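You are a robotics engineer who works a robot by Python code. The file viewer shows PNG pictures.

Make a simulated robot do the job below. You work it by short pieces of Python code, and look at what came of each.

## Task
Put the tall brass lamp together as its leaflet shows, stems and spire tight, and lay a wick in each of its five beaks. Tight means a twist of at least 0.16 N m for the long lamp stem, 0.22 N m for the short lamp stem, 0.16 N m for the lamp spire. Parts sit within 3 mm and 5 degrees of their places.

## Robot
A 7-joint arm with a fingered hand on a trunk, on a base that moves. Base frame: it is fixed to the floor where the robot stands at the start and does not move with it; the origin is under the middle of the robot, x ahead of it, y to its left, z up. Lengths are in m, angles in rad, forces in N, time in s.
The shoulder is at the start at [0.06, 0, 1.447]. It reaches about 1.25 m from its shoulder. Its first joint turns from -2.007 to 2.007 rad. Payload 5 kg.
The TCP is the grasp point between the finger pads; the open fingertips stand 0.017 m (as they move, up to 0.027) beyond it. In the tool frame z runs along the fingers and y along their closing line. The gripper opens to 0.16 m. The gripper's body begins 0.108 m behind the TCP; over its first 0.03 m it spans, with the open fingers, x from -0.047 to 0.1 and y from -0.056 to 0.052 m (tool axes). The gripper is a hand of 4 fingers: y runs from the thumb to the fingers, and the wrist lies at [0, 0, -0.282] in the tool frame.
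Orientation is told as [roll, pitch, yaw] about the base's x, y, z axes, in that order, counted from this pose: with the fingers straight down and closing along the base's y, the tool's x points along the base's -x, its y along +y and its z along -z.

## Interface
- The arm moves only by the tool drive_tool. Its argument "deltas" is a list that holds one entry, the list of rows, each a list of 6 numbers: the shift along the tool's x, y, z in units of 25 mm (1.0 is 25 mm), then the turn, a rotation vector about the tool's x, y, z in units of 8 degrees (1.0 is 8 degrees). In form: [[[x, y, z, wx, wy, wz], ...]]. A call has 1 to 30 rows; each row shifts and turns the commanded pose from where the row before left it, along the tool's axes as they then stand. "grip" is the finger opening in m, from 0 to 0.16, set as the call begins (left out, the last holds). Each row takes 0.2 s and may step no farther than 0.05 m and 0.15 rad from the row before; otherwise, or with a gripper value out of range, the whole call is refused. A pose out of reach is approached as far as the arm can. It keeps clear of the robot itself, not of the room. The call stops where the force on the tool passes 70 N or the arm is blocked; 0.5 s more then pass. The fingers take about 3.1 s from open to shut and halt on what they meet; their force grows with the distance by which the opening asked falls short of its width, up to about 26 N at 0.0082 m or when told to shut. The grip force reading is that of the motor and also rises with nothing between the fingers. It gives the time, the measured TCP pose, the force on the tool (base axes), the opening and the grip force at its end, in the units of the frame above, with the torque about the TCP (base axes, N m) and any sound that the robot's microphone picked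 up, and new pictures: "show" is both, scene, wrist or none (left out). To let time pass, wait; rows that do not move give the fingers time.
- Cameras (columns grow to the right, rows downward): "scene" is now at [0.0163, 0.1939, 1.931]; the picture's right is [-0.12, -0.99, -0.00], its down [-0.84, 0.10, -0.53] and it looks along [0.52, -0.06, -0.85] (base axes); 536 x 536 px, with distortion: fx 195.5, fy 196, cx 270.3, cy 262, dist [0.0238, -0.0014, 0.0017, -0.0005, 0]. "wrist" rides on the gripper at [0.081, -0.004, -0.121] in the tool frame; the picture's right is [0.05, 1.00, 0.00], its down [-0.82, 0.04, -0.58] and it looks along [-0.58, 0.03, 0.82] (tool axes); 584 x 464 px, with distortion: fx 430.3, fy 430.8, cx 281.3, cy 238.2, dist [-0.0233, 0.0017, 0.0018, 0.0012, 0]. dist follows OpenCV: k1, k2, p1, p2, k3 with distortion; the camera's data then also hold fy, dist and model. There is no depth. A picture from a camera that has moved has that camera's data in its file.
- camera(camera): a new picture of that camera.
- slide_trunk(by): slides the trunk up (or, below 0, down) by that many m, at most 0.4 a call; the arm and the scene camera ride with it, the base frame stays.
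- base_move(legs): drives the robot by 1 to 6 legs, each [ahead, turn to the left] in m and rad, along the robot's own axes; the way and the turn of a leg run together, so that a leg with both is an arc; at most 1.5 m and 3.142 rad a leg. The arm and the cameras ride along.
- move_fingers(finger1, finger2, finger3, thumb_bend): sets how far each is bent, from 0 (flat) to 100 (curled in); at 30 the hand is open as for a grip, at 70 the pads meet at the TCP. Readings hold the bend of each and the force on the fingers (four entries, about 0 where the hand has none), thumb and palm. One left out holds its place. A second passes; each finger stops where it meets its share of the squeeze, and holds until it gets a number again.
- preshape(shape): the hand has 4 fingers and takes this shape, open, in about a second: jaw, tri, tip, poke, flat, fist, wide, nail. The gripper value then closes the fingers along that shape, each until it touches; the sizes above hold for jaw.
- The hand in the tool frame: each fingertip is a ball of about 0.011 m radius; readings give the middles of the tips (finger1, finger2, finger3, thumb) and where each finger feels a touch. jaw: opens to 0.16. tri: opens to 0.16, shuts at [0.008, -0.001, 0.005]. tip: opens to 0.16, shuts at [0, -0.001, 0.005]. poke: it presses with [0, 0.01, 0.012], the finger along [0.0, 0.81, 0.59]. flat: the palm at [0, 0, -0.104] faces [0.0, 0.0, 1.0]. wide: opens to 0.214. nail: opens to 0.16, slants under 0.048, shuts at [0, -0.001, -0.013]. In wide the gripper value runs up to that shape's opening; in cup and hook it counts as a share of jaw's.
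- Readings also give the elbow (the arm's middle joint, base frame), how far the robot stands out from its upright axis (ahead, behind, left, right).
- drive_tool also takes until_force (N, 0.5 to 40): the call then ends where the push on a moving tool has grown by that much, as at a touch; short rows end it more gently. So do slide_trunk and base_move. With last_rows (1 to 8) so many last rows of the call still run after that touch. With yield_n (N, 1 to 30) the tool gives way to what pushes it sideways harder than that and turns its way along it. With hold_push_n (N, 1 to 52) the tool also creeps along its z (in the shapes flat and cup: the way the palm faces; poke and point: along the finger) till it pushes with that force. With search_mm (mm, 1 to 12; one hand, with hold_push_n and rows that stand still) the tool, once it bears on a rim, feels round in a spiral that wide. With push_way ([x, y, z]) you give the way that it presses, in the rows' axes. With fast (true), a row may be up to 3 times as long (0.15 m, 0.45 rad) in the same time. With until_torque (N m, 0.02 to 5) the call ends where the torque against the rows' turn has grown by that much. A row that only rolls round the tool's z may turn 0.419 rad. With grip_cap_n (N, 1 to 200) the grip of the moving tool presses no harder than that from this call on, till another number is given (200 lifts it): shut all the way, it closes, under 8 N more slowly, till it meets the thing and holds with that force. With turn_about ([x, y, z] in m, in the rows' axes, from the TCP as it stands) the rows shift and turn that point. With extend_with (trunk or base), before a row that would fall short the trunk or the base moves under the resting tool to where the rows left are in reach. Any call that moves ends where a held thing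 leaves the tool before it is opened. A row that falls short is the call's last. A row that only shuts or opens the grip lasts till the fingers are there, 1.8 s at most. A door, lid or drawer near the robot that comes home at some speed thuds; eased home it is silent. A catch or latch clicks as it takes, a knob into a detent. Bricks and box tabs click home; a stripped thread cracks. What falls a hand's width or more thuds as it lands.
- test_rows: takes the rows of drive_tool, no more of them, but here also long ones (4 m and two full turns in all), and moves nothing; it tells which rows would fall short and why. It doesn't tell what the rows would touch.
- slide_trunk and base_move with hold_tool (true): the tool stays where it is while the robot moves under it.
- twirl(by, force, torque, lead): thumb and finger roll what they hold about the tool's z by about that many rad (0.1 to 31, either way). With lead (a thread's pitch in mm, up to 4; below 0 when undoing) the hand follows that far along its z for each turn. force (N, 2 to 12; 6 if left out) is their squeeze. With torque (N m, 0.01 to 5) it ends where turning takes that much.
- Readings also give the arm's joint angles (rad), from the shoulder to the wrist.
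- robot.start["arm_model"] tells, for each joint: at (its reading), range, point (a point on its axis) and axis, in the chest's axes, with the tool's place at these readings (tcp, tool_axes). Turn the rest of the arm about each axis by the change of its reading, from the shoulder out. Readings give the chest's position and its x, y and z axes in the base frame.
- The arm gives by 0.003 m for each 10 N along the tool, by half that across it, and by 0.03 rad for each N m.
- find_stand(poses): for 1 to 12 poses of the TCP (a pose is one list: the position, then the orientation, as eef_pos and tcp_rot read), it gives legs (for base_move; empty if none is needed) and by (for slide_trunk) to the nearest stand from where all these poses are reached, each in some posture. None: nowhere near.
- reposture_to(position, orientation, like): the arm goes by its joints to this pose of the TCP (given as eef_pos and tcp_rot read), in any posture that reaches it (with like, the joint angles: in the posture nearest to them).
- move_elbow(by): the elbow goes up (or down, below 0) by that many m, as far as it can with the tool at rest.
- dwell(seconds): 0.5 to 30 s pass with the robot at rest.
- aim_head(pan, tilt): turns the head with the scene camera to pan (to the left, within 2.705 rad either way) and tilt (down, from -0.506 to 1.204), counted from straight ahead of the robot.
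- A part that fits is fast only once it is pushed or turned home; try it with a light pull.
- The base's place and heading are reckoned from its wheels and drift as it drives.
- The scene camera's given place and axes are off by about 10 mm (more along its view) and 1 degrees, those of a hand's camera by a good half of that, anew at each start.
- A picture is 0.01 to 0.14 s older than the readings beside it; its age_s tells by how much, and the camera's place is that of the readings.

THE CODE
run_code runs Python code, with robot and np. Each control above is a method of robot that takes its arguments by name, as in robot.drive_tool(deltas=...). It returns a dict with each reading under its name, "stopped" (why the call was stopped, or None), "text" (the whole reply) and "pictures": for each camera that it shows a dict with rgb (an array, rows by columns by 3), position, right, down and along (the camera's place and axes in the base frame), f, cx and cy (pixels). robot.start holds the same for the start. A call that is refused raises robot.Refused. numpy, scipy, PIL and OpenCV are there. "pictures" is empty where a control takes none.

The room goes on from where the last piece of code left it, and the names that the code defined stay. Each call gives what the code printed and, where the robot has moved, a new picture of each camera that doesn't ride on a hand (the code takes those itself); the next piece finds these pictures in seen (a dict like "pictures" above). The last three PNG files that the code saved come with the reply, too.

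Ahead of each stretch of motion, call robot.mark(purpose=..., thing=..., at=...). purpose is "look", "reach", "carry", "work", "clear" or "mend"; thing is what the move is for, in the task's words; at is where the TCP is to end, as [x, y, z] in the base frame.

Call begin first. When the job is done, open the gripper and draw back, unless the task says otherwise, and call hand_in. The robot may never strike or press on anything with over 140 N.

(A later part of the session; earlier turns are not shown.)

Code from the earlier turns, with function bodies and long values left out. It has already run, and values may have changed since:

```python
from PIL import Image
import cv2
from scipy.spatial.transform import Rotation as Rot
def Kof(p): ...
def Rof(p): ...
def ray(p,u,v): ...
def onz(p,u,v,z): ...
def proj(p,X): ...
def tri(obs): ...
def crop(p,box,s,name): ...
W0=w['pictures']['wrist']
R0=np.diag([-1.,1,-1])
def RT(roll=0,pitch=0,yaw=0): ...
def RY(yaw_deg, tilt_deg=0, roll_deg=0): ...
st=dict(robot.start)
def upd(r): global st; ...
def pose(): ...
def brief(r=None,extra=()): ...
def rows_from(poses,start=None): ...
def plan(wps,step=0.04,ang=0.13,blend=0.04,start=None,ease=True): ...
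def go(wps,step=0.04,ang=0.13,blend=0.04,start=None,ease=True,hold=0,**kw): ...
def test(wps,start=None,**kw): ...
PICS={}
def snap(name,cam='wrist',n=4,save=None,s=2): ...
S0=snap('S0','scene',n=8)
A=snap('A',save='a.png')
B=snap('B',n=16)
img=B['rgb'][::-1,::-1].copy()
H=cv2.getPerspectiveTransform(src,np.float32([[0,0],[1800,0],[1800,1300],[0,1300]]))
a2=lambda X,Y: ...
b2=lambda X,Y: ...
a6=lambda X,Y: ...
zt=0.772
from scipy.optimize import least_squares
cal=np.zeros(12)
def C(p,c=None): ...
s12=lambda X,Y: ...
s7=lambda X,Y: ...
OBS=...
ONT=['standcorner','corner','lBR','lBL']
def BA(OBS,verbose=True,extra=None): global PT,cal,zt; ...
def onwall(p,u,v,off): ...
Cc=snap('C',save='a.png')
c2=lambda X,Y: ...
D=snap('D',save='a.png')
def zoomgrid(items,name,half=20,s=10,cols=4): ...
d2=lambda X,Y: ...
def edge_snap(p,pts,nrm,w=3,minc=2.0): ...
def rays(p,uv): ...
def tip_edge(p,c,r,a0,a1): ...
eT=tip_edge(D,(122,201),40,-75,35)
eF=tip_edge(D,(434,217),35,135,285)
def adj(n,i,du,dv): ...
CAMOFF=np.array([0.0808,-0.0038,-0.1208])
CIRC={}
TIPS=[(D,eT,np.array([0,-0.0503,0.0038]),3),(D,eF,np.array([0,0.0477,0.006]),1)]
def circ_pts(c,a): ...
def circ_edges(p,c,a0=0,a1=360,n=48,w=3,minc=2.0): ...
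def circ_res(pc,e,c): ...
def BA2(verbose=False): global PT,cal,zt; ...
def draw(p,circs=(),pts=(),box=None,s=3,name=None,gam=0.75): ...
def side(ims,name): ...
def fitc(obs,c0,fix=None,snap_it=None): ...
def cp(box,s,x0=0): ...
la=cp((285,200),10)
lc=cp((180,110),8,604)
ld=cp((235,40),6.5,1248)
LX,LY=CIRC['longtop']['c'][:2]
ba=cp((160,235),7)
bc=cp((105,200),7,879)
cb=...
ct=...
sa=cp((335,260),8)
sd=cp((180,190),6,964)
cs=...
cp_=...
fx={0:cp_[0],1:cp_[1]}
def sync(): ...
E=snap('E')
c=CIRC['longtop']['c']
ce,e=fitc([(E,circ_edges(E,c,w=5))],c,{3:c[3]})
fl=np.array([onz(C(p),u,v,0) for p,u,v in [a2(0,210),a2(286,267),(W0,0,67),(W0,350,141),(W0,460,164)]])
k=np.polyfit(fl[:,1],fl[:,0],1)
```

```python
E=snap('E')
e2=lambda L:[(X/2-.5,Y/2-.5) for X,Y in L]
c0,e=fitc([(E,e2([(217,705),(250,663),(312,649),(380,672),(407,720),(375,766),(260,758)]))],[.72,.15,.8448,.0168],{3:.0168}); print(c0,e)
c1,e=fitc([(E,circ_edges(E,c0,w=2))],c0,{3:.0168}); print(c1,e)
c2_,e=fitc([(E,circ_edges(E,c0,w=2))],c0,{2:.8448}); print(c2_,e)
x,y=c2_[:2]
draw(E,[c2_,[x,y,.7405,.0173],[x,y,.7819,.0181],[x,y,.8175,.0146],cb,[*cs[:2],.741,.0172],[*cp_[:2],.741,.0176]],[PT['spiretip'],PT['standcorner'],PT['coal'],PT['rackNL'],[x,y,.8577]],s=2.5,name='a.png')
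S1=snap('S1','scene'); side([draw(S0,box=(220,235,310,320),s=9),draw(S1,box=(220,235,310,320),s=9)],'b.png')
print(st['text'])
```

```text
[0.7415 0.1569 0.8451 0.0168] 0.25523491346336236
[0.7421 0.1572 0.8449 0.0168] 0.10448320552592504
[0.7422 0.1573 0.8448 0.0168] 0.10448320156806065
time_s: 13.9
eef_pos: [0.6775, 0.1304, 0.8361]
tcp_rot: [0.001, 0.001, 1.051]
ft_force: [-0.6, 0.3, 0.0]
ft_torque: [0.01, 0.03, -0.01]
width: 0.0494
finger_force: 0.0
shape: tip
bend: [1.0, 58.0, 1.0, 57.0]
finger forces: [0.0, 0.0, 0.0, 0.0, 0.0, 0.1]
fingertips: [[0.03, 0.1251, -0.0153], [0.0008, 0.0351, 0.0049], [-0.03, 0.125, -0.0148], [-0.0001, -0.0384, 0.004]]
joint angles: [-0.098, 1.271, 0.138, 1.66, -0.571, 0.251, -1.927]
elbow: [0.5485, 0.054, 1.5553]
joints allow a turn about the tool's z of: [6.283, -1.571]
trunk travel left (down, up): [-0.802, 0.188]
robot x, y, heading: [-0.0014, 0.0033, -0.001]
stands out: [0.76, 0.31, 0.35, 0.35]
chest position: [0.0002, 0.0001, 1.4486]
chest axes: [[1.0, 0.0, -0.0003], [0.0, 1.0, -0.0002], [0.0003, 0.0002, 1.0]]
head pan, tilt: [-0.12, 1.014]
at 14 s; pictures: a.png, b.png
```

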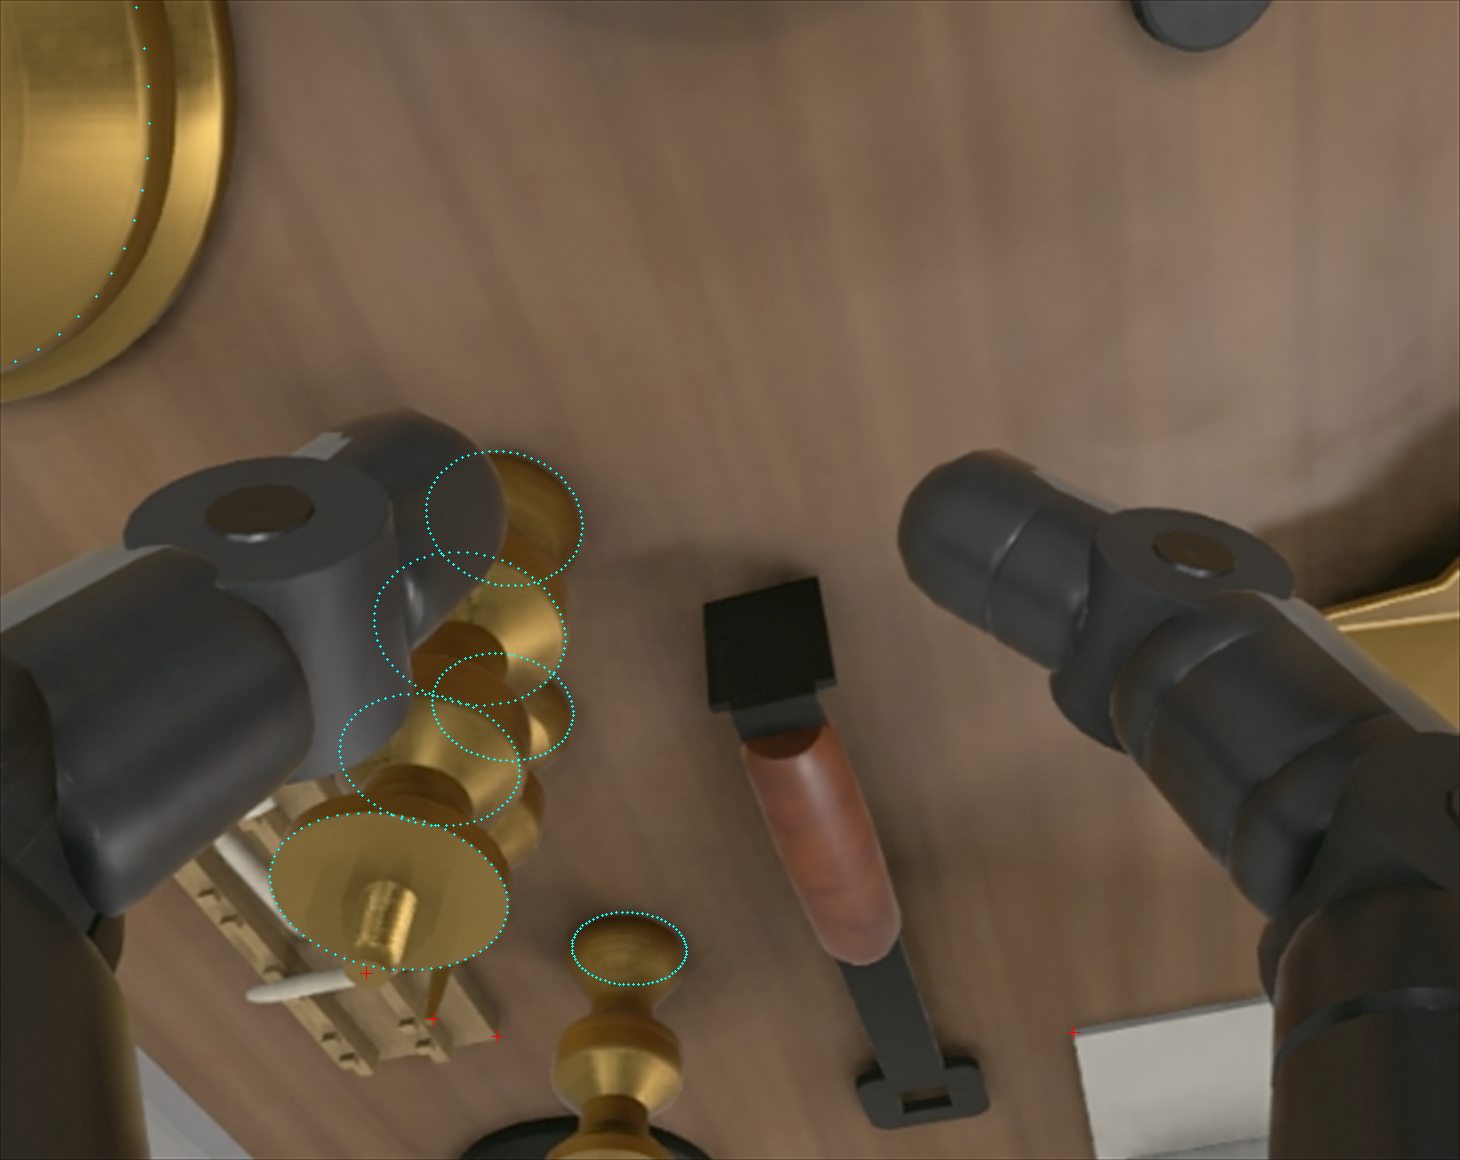

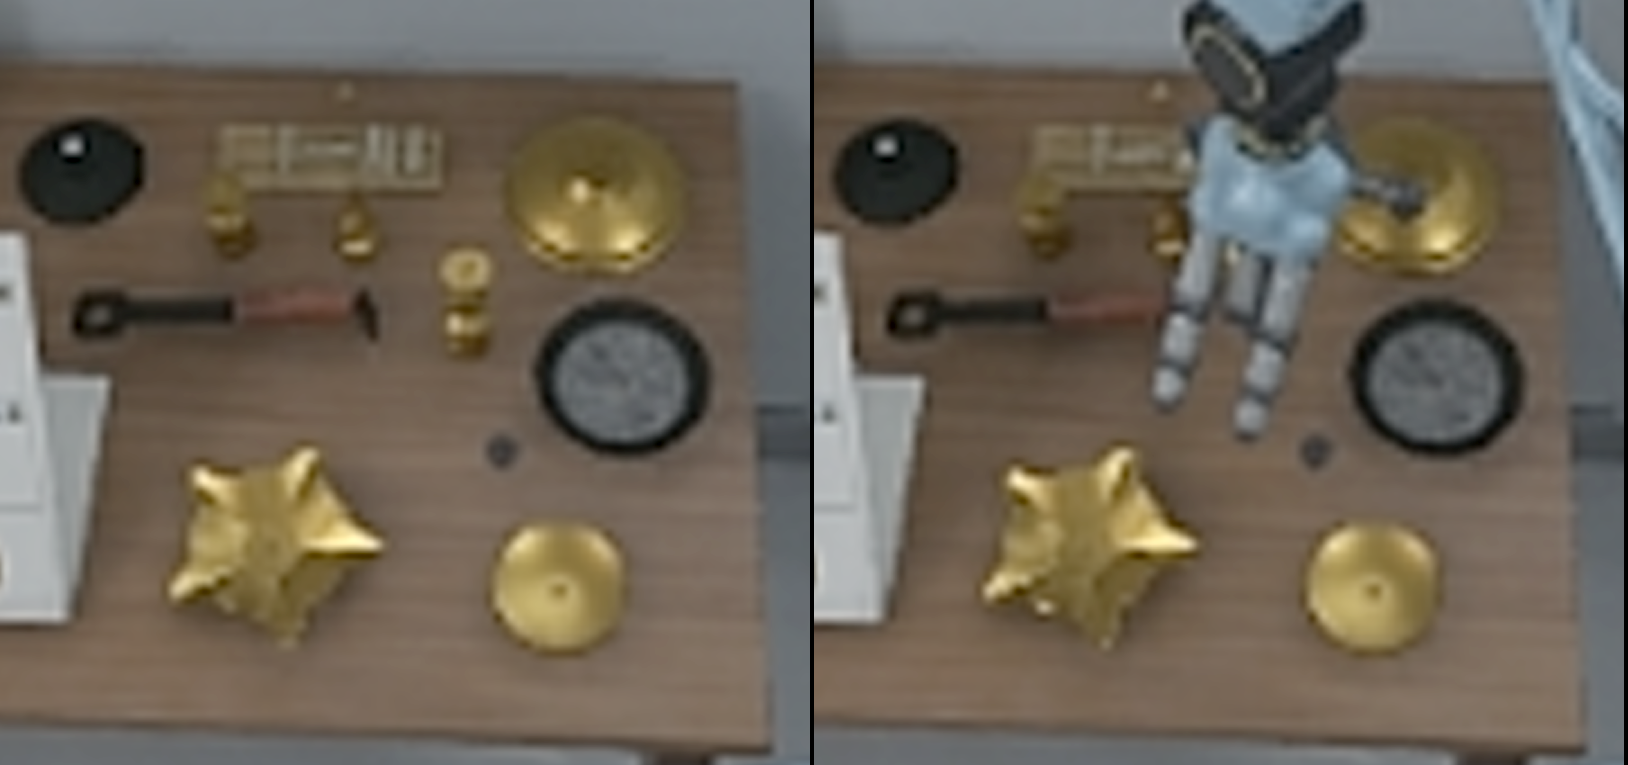

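```python
LX,LY=c1[:2]
def campose(p):
    # tool pose at the time of the picture, from the camera's place
    M=Rof(p)@CAMR.T; u,_,vt=np.linalg.svd(M); R=u@vt
    return np.array(p['position'])-R@CAMOFF,R
CAMR=Rot.from_matrix([PICS[n]['tcp'][1].T@Rof(PICS[n]) for n in 'ABCDE']).mean().as_matrix()
print([PICS[n]['tcp'][1].T@(PICS[n]['position']-PICS[n]['tcp'][0]) for n in 'ABCDE'])
robot.mark(purpose='mend',thing='long lamp stem',at=[LX,LY,0.834])
f=np.array([np.cos(np.radians(60)),np.sin(np.radians(60))])
go([((LX-.052*f[0],LY-.052*f[1],0.834),RY(60)),((LX,LY,0.834),RY(60))],step=0.018,blend=0.018,grip=0.064)
F=snap('F'); print(campose(F)[0])
cf,e=fitc([(F,circ_edges(F,c1,w=6))],c1,{2:.8448}); print(cf,e)
draw(F,[c1],s=2,name='a.png');
```

```text
[array([ 0.0804, -0.0029, -0.1221]), array([ 0.0815, -0.0056, -0.1211]), array([ 0.0798, -0.0038, -0.1204]), array([ 0.0808, -0.0038, -0.1205]), array([ 0.0809, -0.0047, -0.1213])]
stopped None | time_s 15.7 | eef_pos [0.7413, 0.1578, 0.8319] | tcp_rot [-0.009, -0.001, 1.044] | ft_force [0.4, 0.2, -0.9] | ft_torque [0.04, 0.02, 0.01] | width 0.0631 | finger_force 0.0 | joint angles [-0.089, 1.33, 0.197, 1.464, -0.531, 0.396, -1.983] | 
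[0.7425 0.1573 0.835 ]
[0.7428 0.1583 0.8448 0.0169] 0.12401945905744333
at 16 s; pictures: scene, a.png
```

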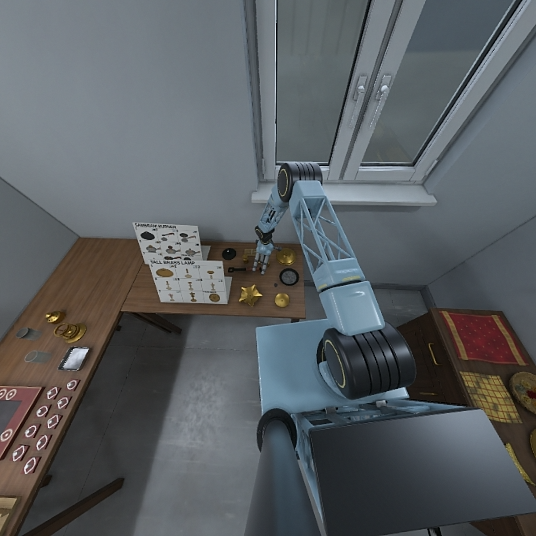

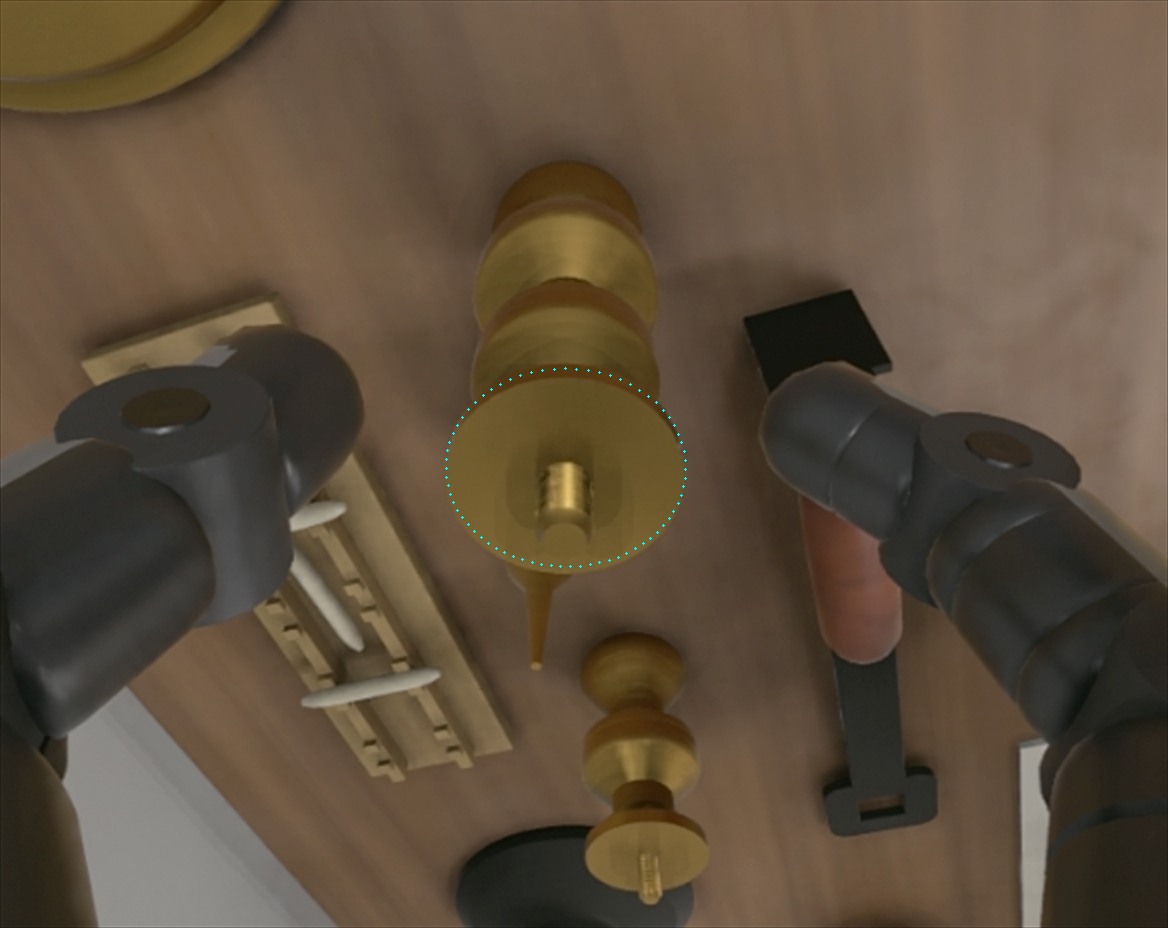

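```python
SAMP=[]
CAMOFF=np.array([0.0808,-0.0040,-0.1210])
def upd(r):
    global st,cur
    st=r; p=robot.camera(camera='wrist')['pictures']['wrist']
    R=RT(*r['tcp_rot']); SAMP.append((R.T@(p['position']-r['eef_pos']),R.T@Rof(p)))
    cur=campose(p); return r
cur=campose(F)
def pose(): return cur[0].copy(),cur[1].copy()
def eul(R): return Rot.from_matrix(R@R0).as_euler('xyz',degrees=True)
def brief(r=None,extra=()):
    r=r or st
    print('pose',cur[0],eul(cur[1]).round(2),end=' | ')
    for k in ('stopped','time_s','eef_pos','ft_force','ft_torque','width','finger_force')+tuple(extra):
        print(k,r.get(k),end=' | ')
    print('q7',r['joint angles'][6], [ (k,r[k]) for k in r if 'sound' in k or 'hear' in k])
robot.mark(purpose='reach',thing='long lamp stem',at=[cf[0],cf[1],0.834])
go([((cf[0],cf[1],0.834),RY(60))],grip=0.0,grip_cap_n=15,hold=4)
print(st['text'])
G=snap('G'); draw(G,[cf],s=2,name='a.png');
```

```text
pose [0.7436 0.1575 0.8331] [ 0.23 -0.24 60.25] | stopped None | time_s 17.2 | eef_pos [0.7422, 0.1578, 0.8303] | ft_force [0.6, -0.5, -0.6] | ft_torque [-0.01, -0.01, -0.01] | width 0.0287 | finger_force 0.1 | q7 -2.002 []
time_s: 17.2
eef_pos: [0.7422, 0.1578, 0.8303]
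tcp_rot: [0.005, -0.006, 1.053]
ft_force: [0.6, -0.5, -0.6]
mean force: [0.01, -0.12, -0.06]
ft_torque: [-0.01, -0.01, -0.01]
width: 0.0287
finger_force: 0.1
shape: tip
bend: [1.0, 63.0, 1.0, 62.0]
finger forces: [0.0, 0.1, 0.0, 0.1, 0.0, 0.0]
fingertips: [[0.03, 0.1251, -0.0153], [0.0002, 0.0241, 0.006], [-0.03, 0.125, -0.0148], [-0.0001, -0.028, 0.0038]]
joint angles: [-0.075, 1.337, 0.215, 1.454, -0.532, 0.408, -2.002]
elbow: [0.5547, 0.0487, 1.5207]
joints allow a turn about the tool's z of: [6.283, -1.396]
trunk travel left (down, up): [-0.802, 0.188]
robot x, y, heading: [-0.0014, 0.0033, -0.001]
stands out: [0.82, 0.31, 0.35, 0.35]
chest position: [0.0011, -0.0004, 1.4461]
chest axes: [[1.0, 0.0, -0.0001], [0.0, 1.0, -0.0002], [0.0001, 0.0002, 1.0]]
head pan, tilt: [-0.12, 1.014]
at 17 s; pictures: scene, a.png
```

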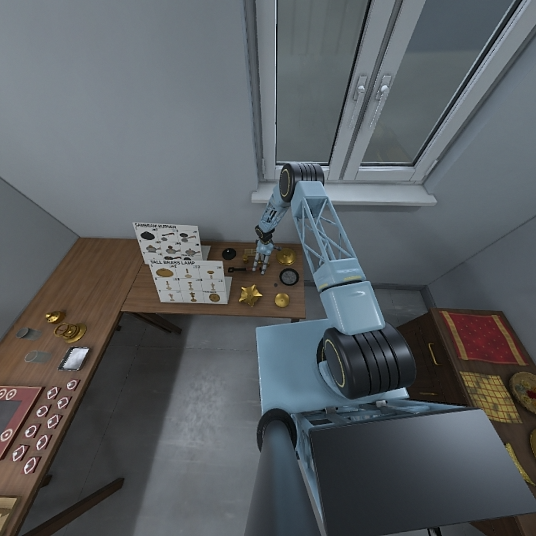

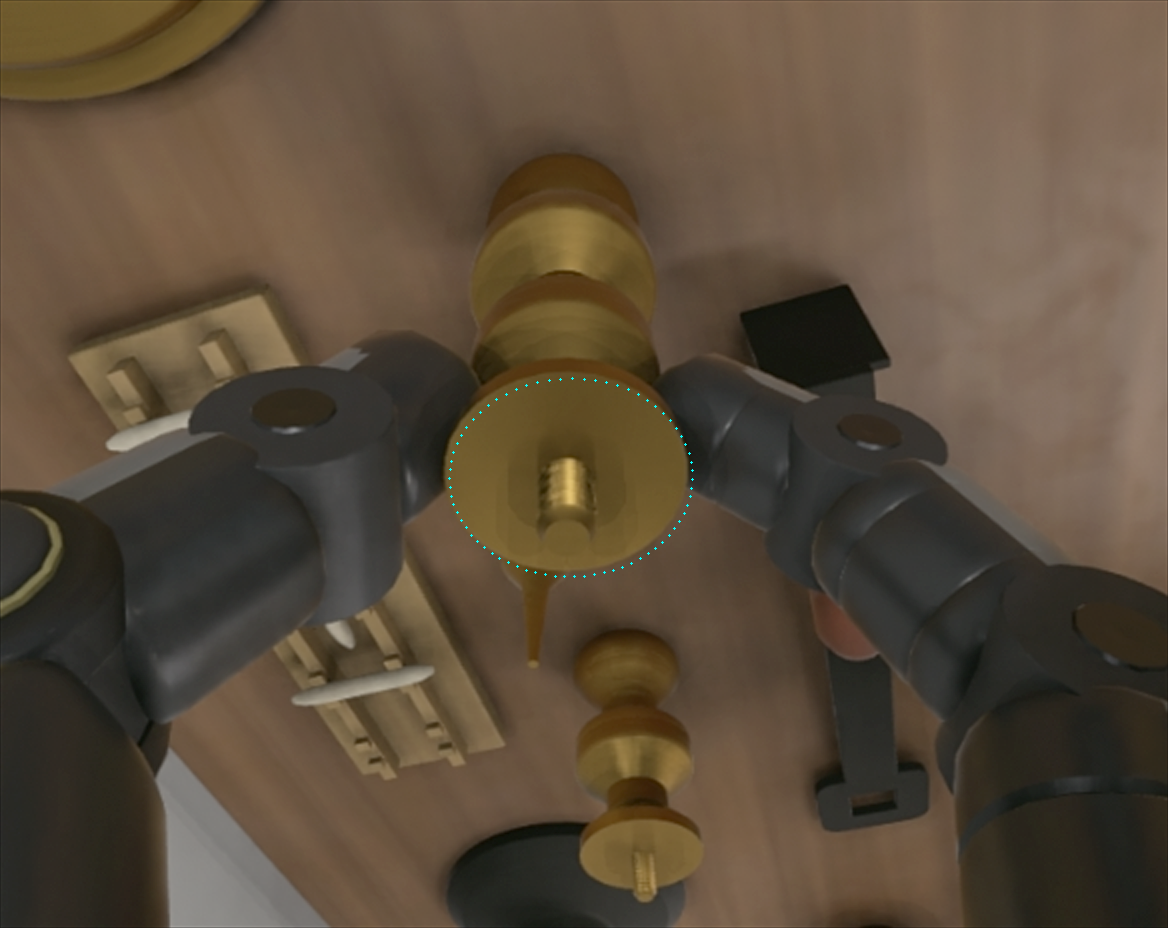

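```python
def still(n=1,**kw):
    r=upd(robot.drive_tool(deltas=[[[0.]*6]*n],**kw)); brief(); return r
r=still(2,grip=0.0); print(r['text'])
G=snap('G'); draw(G,[cf],s=2,name='a.png');
```

```text
pose [0.744  0.1587 0.832 ] [ 0.37 -0.17 60.37] | stopped None | time_s 18.3 | eef_pos [0.7419, 0.158, 0.8304] | ft_force [-0.3, 1.0, 0.8] | ft_torque [0.04, 0.08, 0.01] | width 0.0211 | finger_force 9.7 | q7 -2.005 []
time_s: 18.3
eef_pos: [0.7419, 0.158, 0.8304]
tcp_rot: [0.006, -0.005, 1.054]
ft_force: [-0.3, 1.0, 0.8]
mean force: [-0.33, 0.37, 0.43]
ft_torque: [0.04, 0.08, 0.01]
width: 0.0211
finger_force: 9.7
shape: tip
bend: [11.0, 66.0, 12.0, 64.0]
finger forces: [0.1, 6.2, 0.0, 0.0, 5.9, 0.0]
fingertips: [[0.0293, 0.1136, -0.0059], [0.0003, 0.0192, 0.0056], [-0.0292, 0.1134, -0.0055], [0.0008, -0.0229, 0.0037]]
touch: [-, [0.0005, 0.0133, 0.0119], -, [0.0003, -0.0158, -0.0014]]
joint angles: [-0.073, 1.337, 0.216, 1.452, -0.531, 0.41, -2.005]
elbow: [0.553, 0.0464, 1.5223]
joints allow a turn about the tool's z of: [6.283, -1.396]
trunk travel left (down, up): [-0.802, 0.188]
robot x, y, heading: [-0.0014, 0.0033, -0.001]
stands out: [0.818, 0.31, 0.35, 0.35]
chest position: [0.001, -0.0004, 1.4461]
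chest axes: [[1.0, 0.0001, -0.0001], [-0.0001, 1.0, -0.0002], [0.0001, 0.0002, 1.0]]
head pan, tilt: [-0.12, 1.014]
at 18 s; pictures: scene, a.png
```

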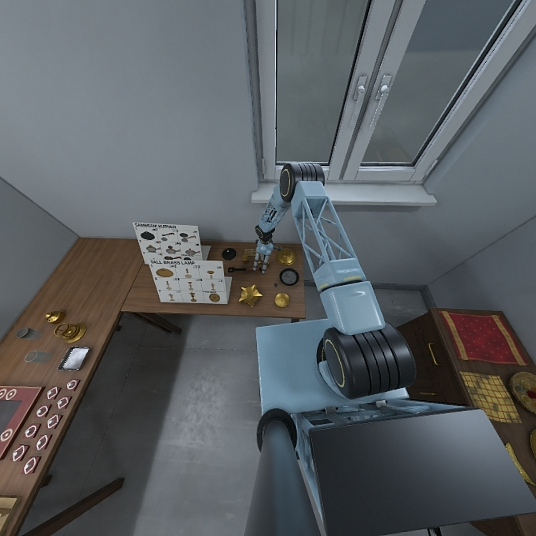

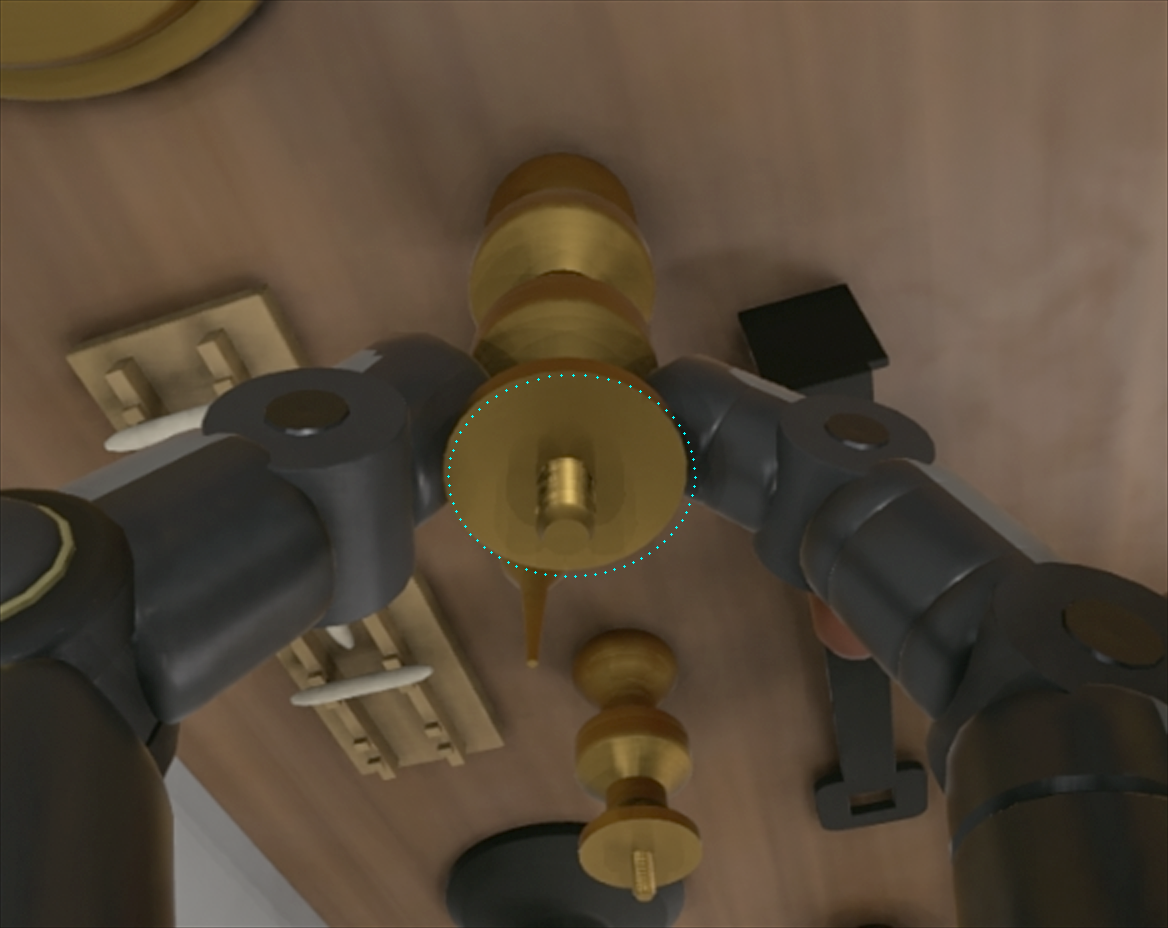

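```python
AM=robot.start['arm_model']
def fk(q,chest):
    M=np.eye(3); t=np.zeros(3); pts=[]; axs=[]
    for qi,a,pt,ax in zip(q,AM['at'],AM['point'],AM['axis']):
        pt=np.array(pt);ax=np.array(ax); pts.append(M@pt+t+chest); axs.append(M@ax)
        Ri=Rot.from_rotvec(ax/np.linalg.norm(ax)*(qi-a)).as_matrix(); t=M@(pt-Ri@pt)+t; M=M@Ri
    return pts,axs,M@np.array(AM['tcp'])+t+chest,M@np.array(AM['tool_axes']).T
S2=snap('S2','scene',n=8)
ims=[]
for S,r in ((S0,robot.start),(S2,st)):
    pts,axs,tc,_=fk(r['joint angles'],np.array(r['chest position'])); w_=pts[5]; ax=axs[5]; print(w_,ax,tc)
    e1=np.cross(ax,[0,0,1]);e2_=np.array([0,0,1.])
    P=[w_+s*0.05*ax+0.04*(np.cos(a)*e1+np.sin(a)*e2_) for s in(-1,1) for a in np.linspace(0,6.28,13)]
    u,v=proj(C(S),w_)[0].astype(int)
    ims.append(np.vstack([draw(S,box=(u-35,v-25,u+35,v+35),s=11),draw(S,pts=P,box=(u-35,v-25,u+35,v+35),s=11)]))
side(ims,'a.png')
```

```text
[ 0.519  -0.3097  1.3382] [ 0.3304  0.9439 -0.0005] [ 0.5189 -0.3099  1.0564]
[0.744  0.1561 1.1136] [-0.5794  0.8151  0.0061] [0.7436 0.158  0.8318]
at 18 s; pictures: a.png
```

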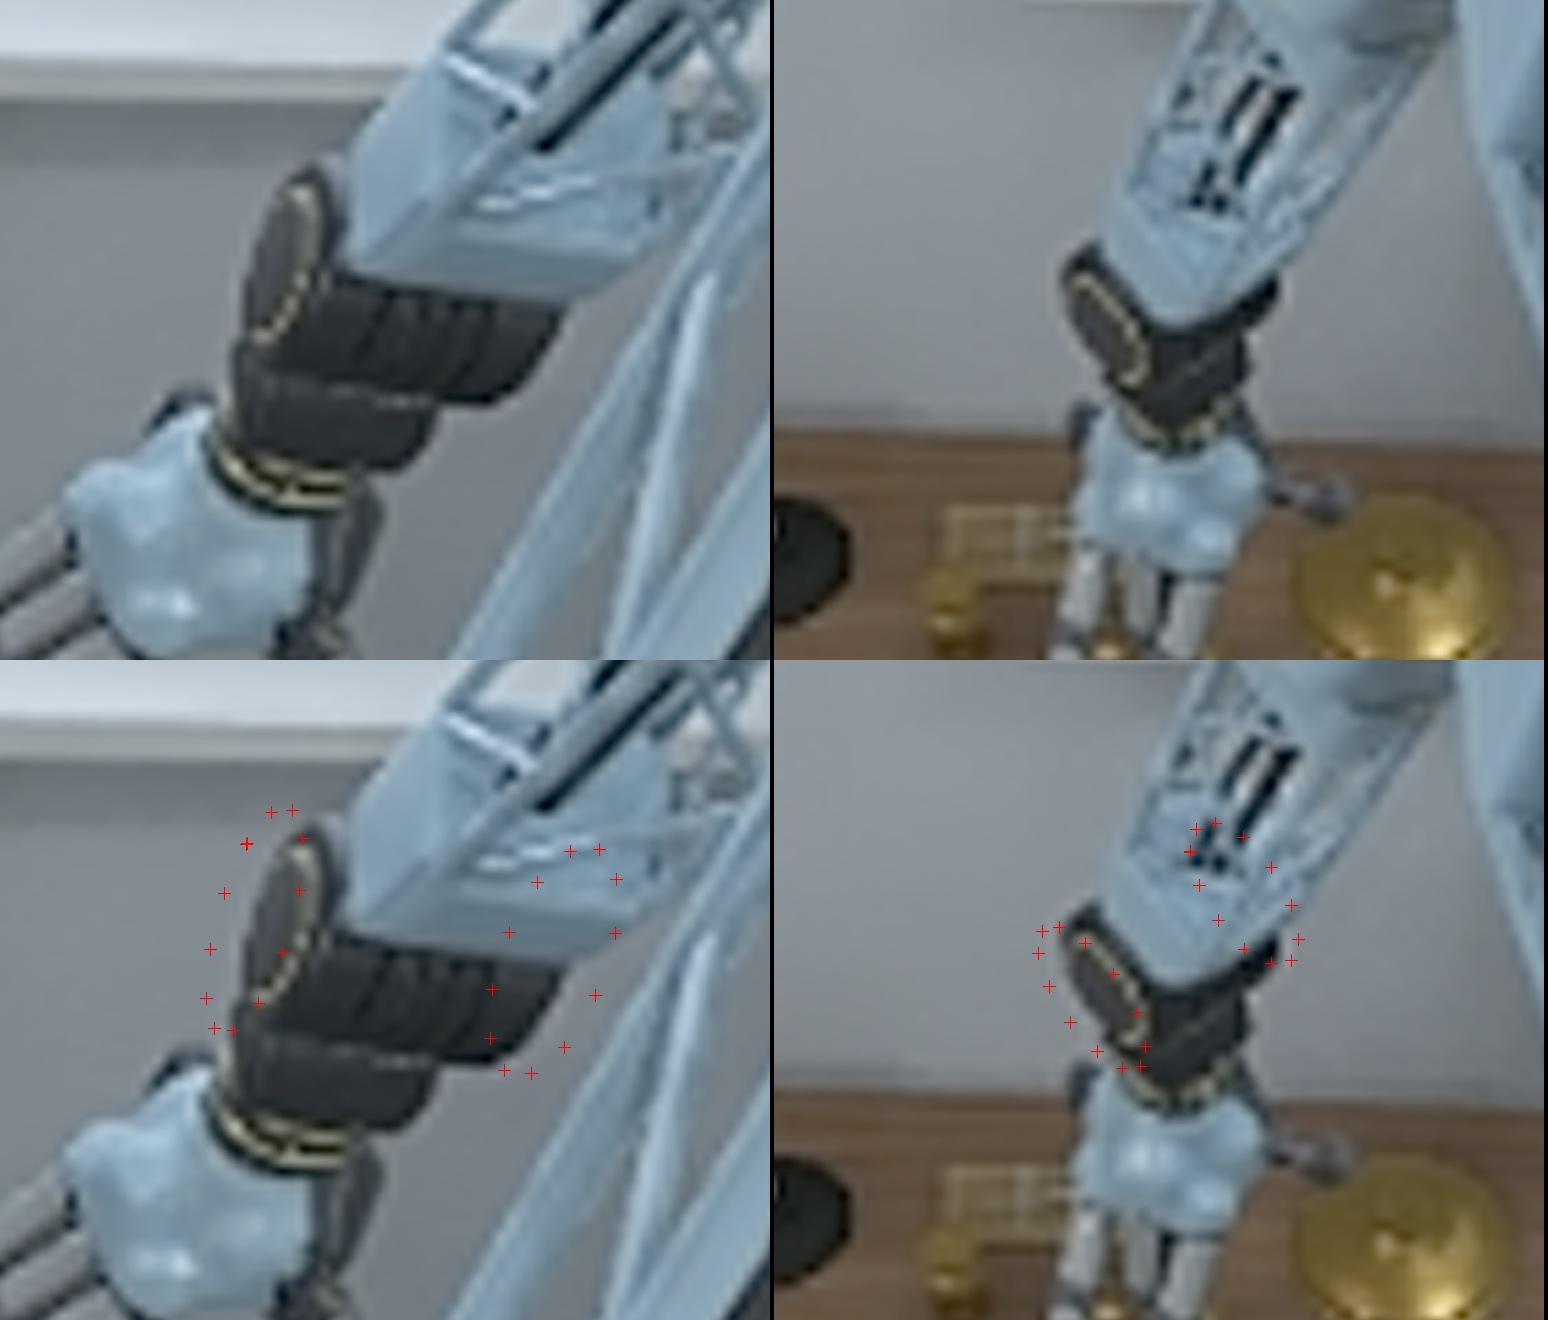

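```python
BX,BY=0.795,0.0135
robot.mark(purpose='carry',thing='long lamp stem',at=[BX,BY,0.888])
p,_=pose()
go([((p[0],p[1],0.905),RY(64)),((0.760,0.021,0.903),RY(100))],step=0.025,blend=0.04,grip=0.0,grip_cap_n=22,hold=2)
print(st['text'])
Hh=snap('H'); draw(Hh,[cb,ct],s=2.5,name='a.png');
```

```text
pose [0.7606 0.0213 0.9052] [ 0.   -0.11 99.7 ] | stopped None | time_s 21.1 | eef_pos [0.7588, 0.0215, 0.9034] | ft_force [-0.8, 0.6, -5.3] | ft_torque [0.0, 0.0, -0.01] | width 0.0174 | finger_force 21.5 | q7 -2.693 []
time_s: 21.1
eef_pos: [0.7588, 0.0215, 0.9034]
tcp_rot: [-0.001, 0.0, 1.739]
ft_force: [-0.8, 0.6, -5.3]
mean force: [-0.09, -0.58, -5.16]
ft_torque: [0.0, 0.0, -0.01]
width: 0.0174
finger_force: 21.5
shape: tip
bend: [27.0, 67.0, 26.0, 65.0]
finger forces: [0.0, 19.4, 0.0, 0.0, 19.2, 0.0]
fingertips: [[0.0295, 0.0952, 0.0037], [0.0002, 0.0166, 0.0055], [-0.0291, 0.0963, 0.0032], [-0.0013, -0.0201, 0.0027]]
touch: [-, [0.0016, 0.014, 0.0059], -, [-0.0008, -0.0141, 0.0018]]
joint angles: [0.237, 1.236, 0.375, 1.555, -0.792, 0.508, -2.693]
elbow: [0.534, -0.1013, 1.574]
joints allow a turn about the tool's z of: [6.283, -0.524]
trunk travel left (down, up): [-0.802, 0.188]
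robot x, y, heading: [-0.0014, 0.0033, -0.001]
stands out: [0.837, 0.31, 0.35, 0.35]
chest position: [0.0014, -0.0006, 1.4466]
chest axes: [[1.0, 0.0, -0.0004], [0.0, 1.0, 0.0], [0.0004, 0.0, 1.0]]
head pan, tilt: [-0.12, 1.014]
at 21 s; pictures: scene, a.png
```

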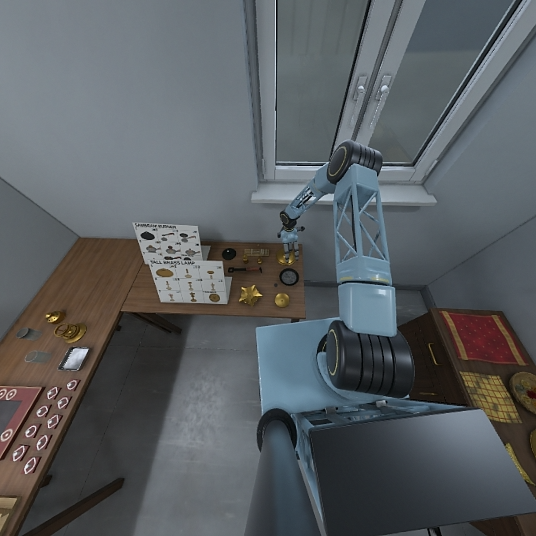

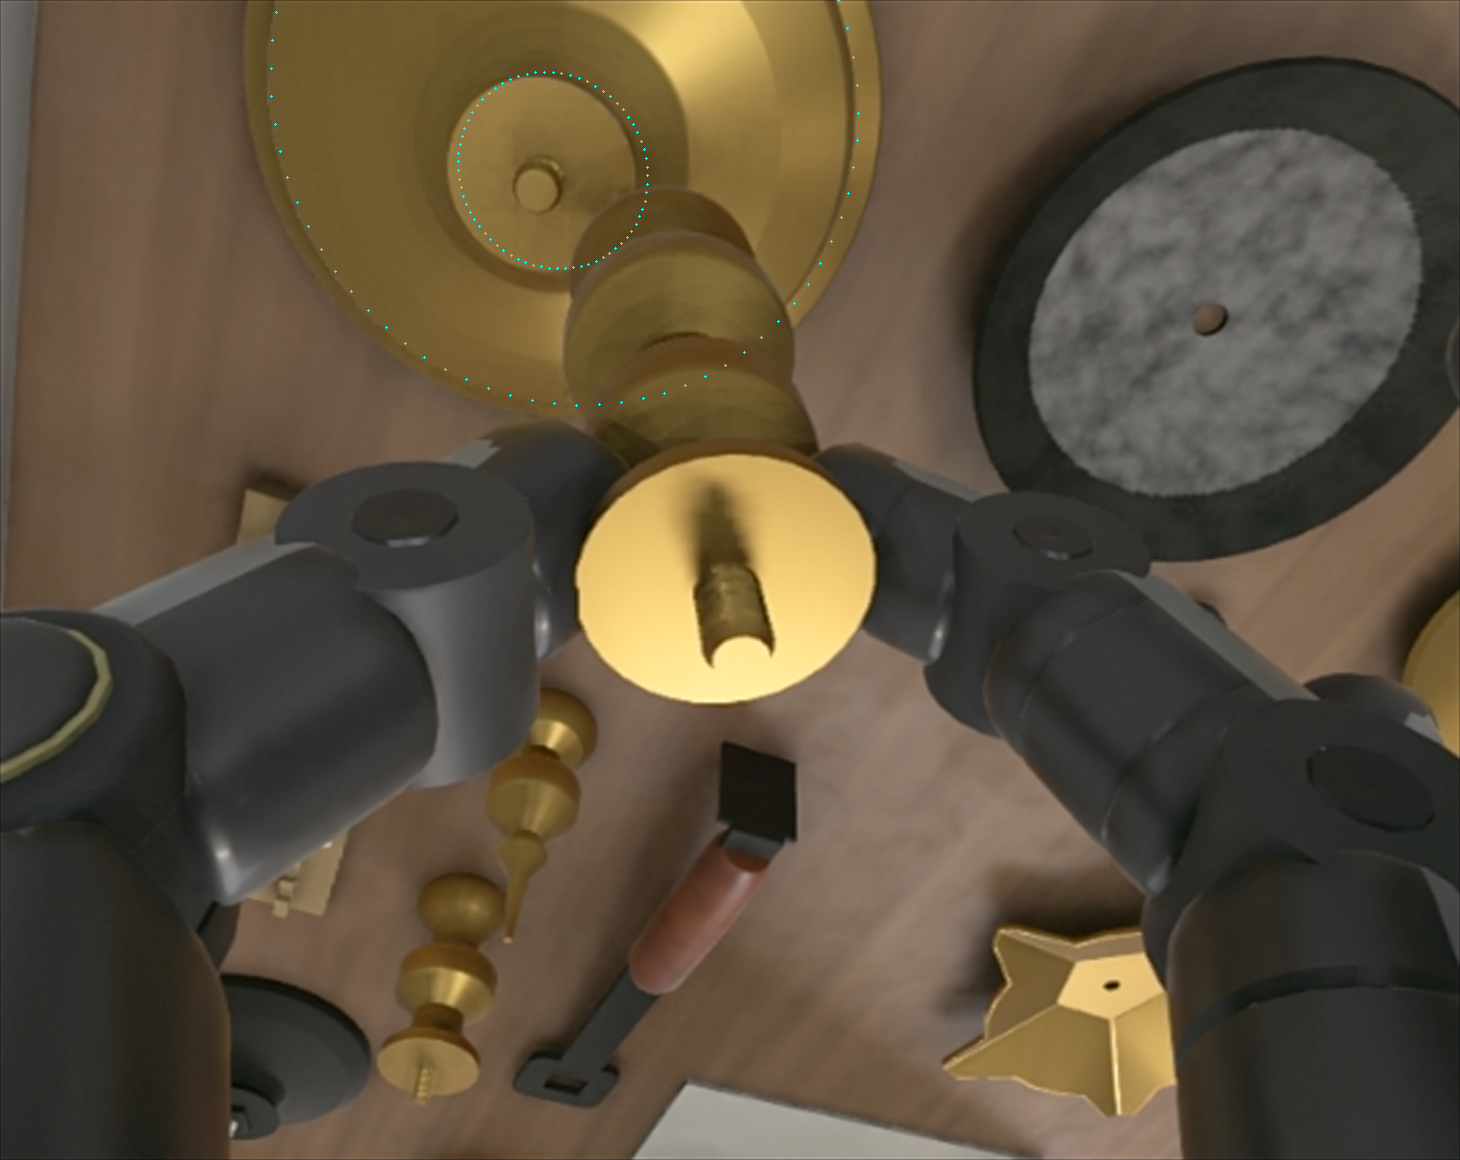

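```python
def frame(ax):
    ax=ax/np.linalg.norm(ax); e1=np.cross([0,1,0],ax); e1/=np.linalg.norm(e1); return e1,np.cross(ax,e1),ax
def ring(x,h,r,a):
    e1,e2,ax=frame(np.array([x[3],x[4],1.])); return x[:3]+h*ax+r*(np.cos(a)[:,None]*e1+np.sin(a)[:,None]*e2)
def ring_res(pc,e,x,h,r):
    e1,e2,ax=frame(np.array([x[3],x[4],1.])); c=x[:3]+h*ax; d=rays(pc,e); o=pc['position']
    t=((c-o)@ax)/(d@ax); X=o+d*t[:,None]; v=X-c; rr=np.linalg.norm(v,axis=1); u=v/rr[:,None]
    n=np.cross(d,np.cross(ax,u)); n/=np.linalg.norm(n,axis=1)[:,None]
    return (rr-r)*np.abs((n*u).sum(1))/t*pc['f']
def ring_edges(p,x,h,r,a0=0,a1=360,n=48,w=3,minc=1.5):
    a=np.radians(np.linspace(a0,a1,n,endpoint=False)); q=proj(C(p),ring(x,h,r,a)); t=proj(C(p),ring(x,h,r,a+.01))-q; t/=np.linalg.norm(t,axis=1)[:,None]
    return edge_snap(p,q,np.c_[t[:,1],-t[:,0]],w,minc)
def fitrev(p,obs,x0,prior=None):
    pc=C(p)
    def f(x):
        o=[ring_res(pc,np.array(e,float),x,h,r) for h,r,e in obs if len(e)]
        if prior: o.append(prior(x))
        return np.concatenate(o)
    s=least_squares(f,np.array(x0,float),loss='soft_l1',f_scale=.4,x_scale=[.001,.001,.001,.01,.01])
    print('fit',s.x,'tilt deg',np.degrees(s.x[3:]).round(2),'res',np.median(np.abs(s.fun)).round(2),'sd',np.sqrt(np.diag(np.linalg.inv(s.jac.T@s.jac)))*.5)
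    return s.x
def ringpts(x,prof,n=40): return np.vstack([ring(x,h,r,np.linspace(0,6.283,n)) for h,r in prof])
def draw2(p,P,box=None,s=3,name=None,gam=.75):
    t=draw(p,box=box,s=s,gam=gam); box=box or (0,0)
    for q in proj(C(p),np.array(P)): cv2.circle(t,(int(round((q[0]-box[0]+.5)*s-.5)),int(round((q[1]-box[1]+.5)*s-.5))),1,(0,255,255),-1)
    if name: Image.fromarray(t).save(name)
    return t
h25=lambda L:[(X/2.5-.5,Y/2.5-.5) for X,Y in L]
# reference profile from picture F, where the stem stood on the table
xF=np.array([cf[0],cf[1],.7405,0,0]); prof=[]
for h,r in ((0.001,.0173),(.0414,.0181)):
    e=ring_edges(F,xF,h,r,160,320,w=4); cc,er=fitc([(F,e)],[cf[0],cf[1],.7405+h,r],{0:cf[0],1:cf[1]}); print(cc,er); prof.append((cc[2]-.7405,cc[3]))
prof.append((.1043,.0169))
tp,R=campose(Hh)
obs=[(*prof[0],h25([(572,270),(590,215),(655,185),(720,205),(752,250)])),(*prof[1],h25([(565,350),(600,280),(675,249),(760,278),(794,350)])),(*prof[2],h25([(577,585),(630,488),(735,453),(840,485),(877,570),(820,672),(715,703),(615,670)]))]
x=fitrev(Hh,obs,[tp[0],tp[1],tp[2]-.093,0,0])
obs=[(*prof[0],ring_edges(Hh,x,*prof[0],210,350,w=2.5)),(*prof[1],ring_edges(Hh,x,*prof[1],200,360,w=2)),(*prof[2],ring_edges(Hh,x,*prof[2],w=2.5))]
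xs=fitrev(Hh,obs,x)
print('foot in tool',R.T@(xs[:3]-tp),'axis',R.T@np.array([xs[3],xs[4],1]))
c_,e=fitc([(Hh,h25([(447,165),(475,100),(540,75),(610,105),(636,170),(480,245),(540,271)]))],ct,{2:.789}); 
c_,e=fitc([(Hh,circ_edges(Hh,c_,200,490,w=2))],c_,{2:.789}); print('base top',c_,e)
st_=onz(C(Hh),*h25([(537,189)])[0],.798); print('stud top',st_)
draw2(Hh,np.vstack([ringpts(xs,prof+[(.1172,.0027)]),circ_pts(c_,np.linspace(0,6.28,40)),circ_pts([c_[0],c_[1],.798,.004],np.linspace(0,6.28,20))]),box=(160,10,370,300),s=4.5,name='a.png');
```

```text
[0.7428 0.1583 0.7405 0.0175] 0.49884014978173846
[0.7428 0.1583 0.784  0.0187] 0.4922252156761722
fit [ 0.7695  0.0215  0.8119 -0.1058 -0.0212] tilt deg [-6.06 -1.22] res 0.48 sd [0.0003 0.0003 0.0004 0.0035 0.0034]
fit [ 0.7691  0.0221  0.8109 -0.1022 -0.019 ] tilt deg [-5.86 -1.09] res 0.21 sd [0.0001 0.0001 0.0001 0.0009 0.0009]
foot in tool [ 0.0008 -0.0085  0.0943] axis [-0.0004  0.104  -1.    ]
base top [0.7966 0.0147 0.789  0.019 ] 0.056161790402193885
stud top [0.7964 0.0143 0.798 ]
at 21 s; pictures: a.png
```

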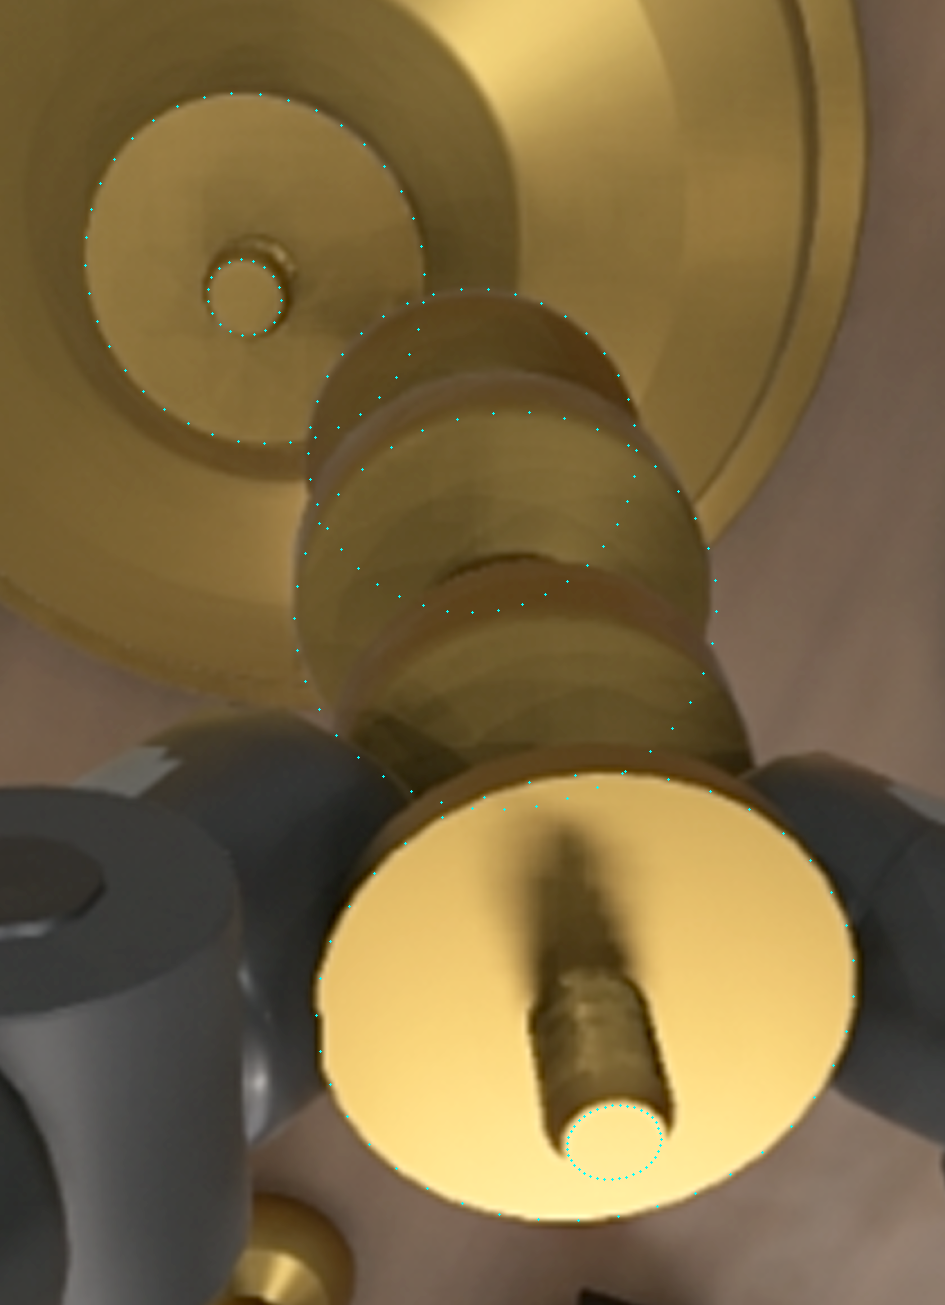

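```python
BX,BY=c_[:2]
fx={0:BX,1:BY}
cstep,e=fitc([(Hh,h25([(268,20),(275,140),(340,285),(440,365),(835,10),(853,100),(840,200),(800,285)]))],cb,fx); print(cstep,e)
cstep,e=fitc([(Hh,np.vstack([circ_edges(Hh,cstep,-15,75,w=2),circ_edges(Hh,cstep,140,205,w=1.5)]))],cstep,fx); print(cstep,e)
crim,e=fitc([(Hh,h25([(245,20),(250,130),(300,270),(400,370),(865,10),(882,110),(860,225),(810,315)]))],[0,0,.745,.075],fx); print(crim,e)
crim,e=fitc([(Hh,np.vstack([circ_edges(Hh,crim,-10,65,w=2),circ_edges(Hh,crim,140,200,w=2)]))],crim,fx); print(crim,e)
def held(x,p):
    tp,R=campose(p); a=np.array([x[3],x[4],1.]); return R.T@(x[:3]-tp),R.T@(a/np.linalg.norm(a))
def upright(hp,foot,yaw):
    f,a=hp; Rn=RY(yaw); v=Rn@a; w=np.cross(v,[0,0,1]); Rc=Rot.from_rotvec(w/np.linalg.norm(w)*np.arcsin(np.linalg.norm(w))).as_matrix()@Rn
    return np.array(foot)-Rc@f,Rc
HP=held(xs,Hh)
tgt=upright(HP,[BX,BY,0.806],-10); print(tgt[0],eul(tgt[1]))
mid=upright(HP,[0.772,BY+.003,0.812],10)
go([mid,tgt],step=0.012,ang=0.14,blend=0.02,hold=1)
print(st['text'])
I=snap('I')
tp,R=campose(I); a=R@HP[1]; x=np.r_[tp+R@HP[0],a[0]/a[2],a[1]/a[2]]
draw2(I,np.vstack([ringpts(x,prof),circ_pts(cstep,np.linspace(0,6.28,80)),circ_pts(crim,np.linspace(0,6.28,80))]),s=2.5,name='a.png');
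```

```text
[0.7966 0.0147 0.753  0.0665] 0.5842279505034499
[0.7966 0.0147 0.7532 0.0667] 0.22828433448060087
[0.7966 0.0147 0.754  0.0724] 0.520023467177424
[0.7966 0.0147 0.754  0.072 ] 0.6407090607234198
[0.7971 0.0133 0.9007] [  5.9371  -0.0251 -10.0013]
pose [0.7944 0.0119 0.8991] [ 5.94 -0.14 -9.99] | stopped None | time_s 24.8 | eef_pos [0.7948, 0.013, 0.8989] | ft_force [-0.1, -0.7, -4.3] | ft_torque [0.01, 0.02, 0.01] | width 0.0178 | finger_force 21.9 | q7 -1.414 []
time_s: 24.8
eef_pos: [0.7948, 0.013, 0.8989]
tcp_rot: [0.103, -0.002, -0.176]
ft_force: [-0.1, -0.7, -4.3]
ft_torque: [0.01, 0.02, 0.01]
width: 0.0178
finger_force: 21.9
shape: tip
bend: [27.0, 67.0, 26.0, 65.0]
finger forces: [0.0, 19.8, 0.0, 0.0, 20.5, 0.1]
fingertips: [[0.0295, 0.0952, 0.0037], [0.0002, 0.0166, 0.0055], [-0.0291, 0.0963, 0.0032], [-0.0013, -0.0201, 0.0027]]
touch: [-, [0.0014, 0.0134, 0.0047], -, [0.0009, -0.0144, 0.001]]
joint angles: [0.112, 1.232, 0.133, 1.452, -0.056, 0.445, -1.414]
elbow: [0.5431, -0.0481, 1.5715]
joints allow a turn about the tool's z of: [5.236, -2.269]
trunk travel left (down, up): [-0.802, 0.188]
robot x, y, heading: [-0.0014, 0.0033, -0.001]
stands out: [0.854, 0.31, 0.35, 0.35]
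chest position: [0.0001, 0.0001, 1.4447]
chest axes: [[1.0, 0.0, -0.0005], [0.0, 1.0, -0.0001], [0.0005, 0.0001, 1.0]]
head pan, tilt: [-0.12, 1.014]
at 25 s; pictures: scene, a.png
```

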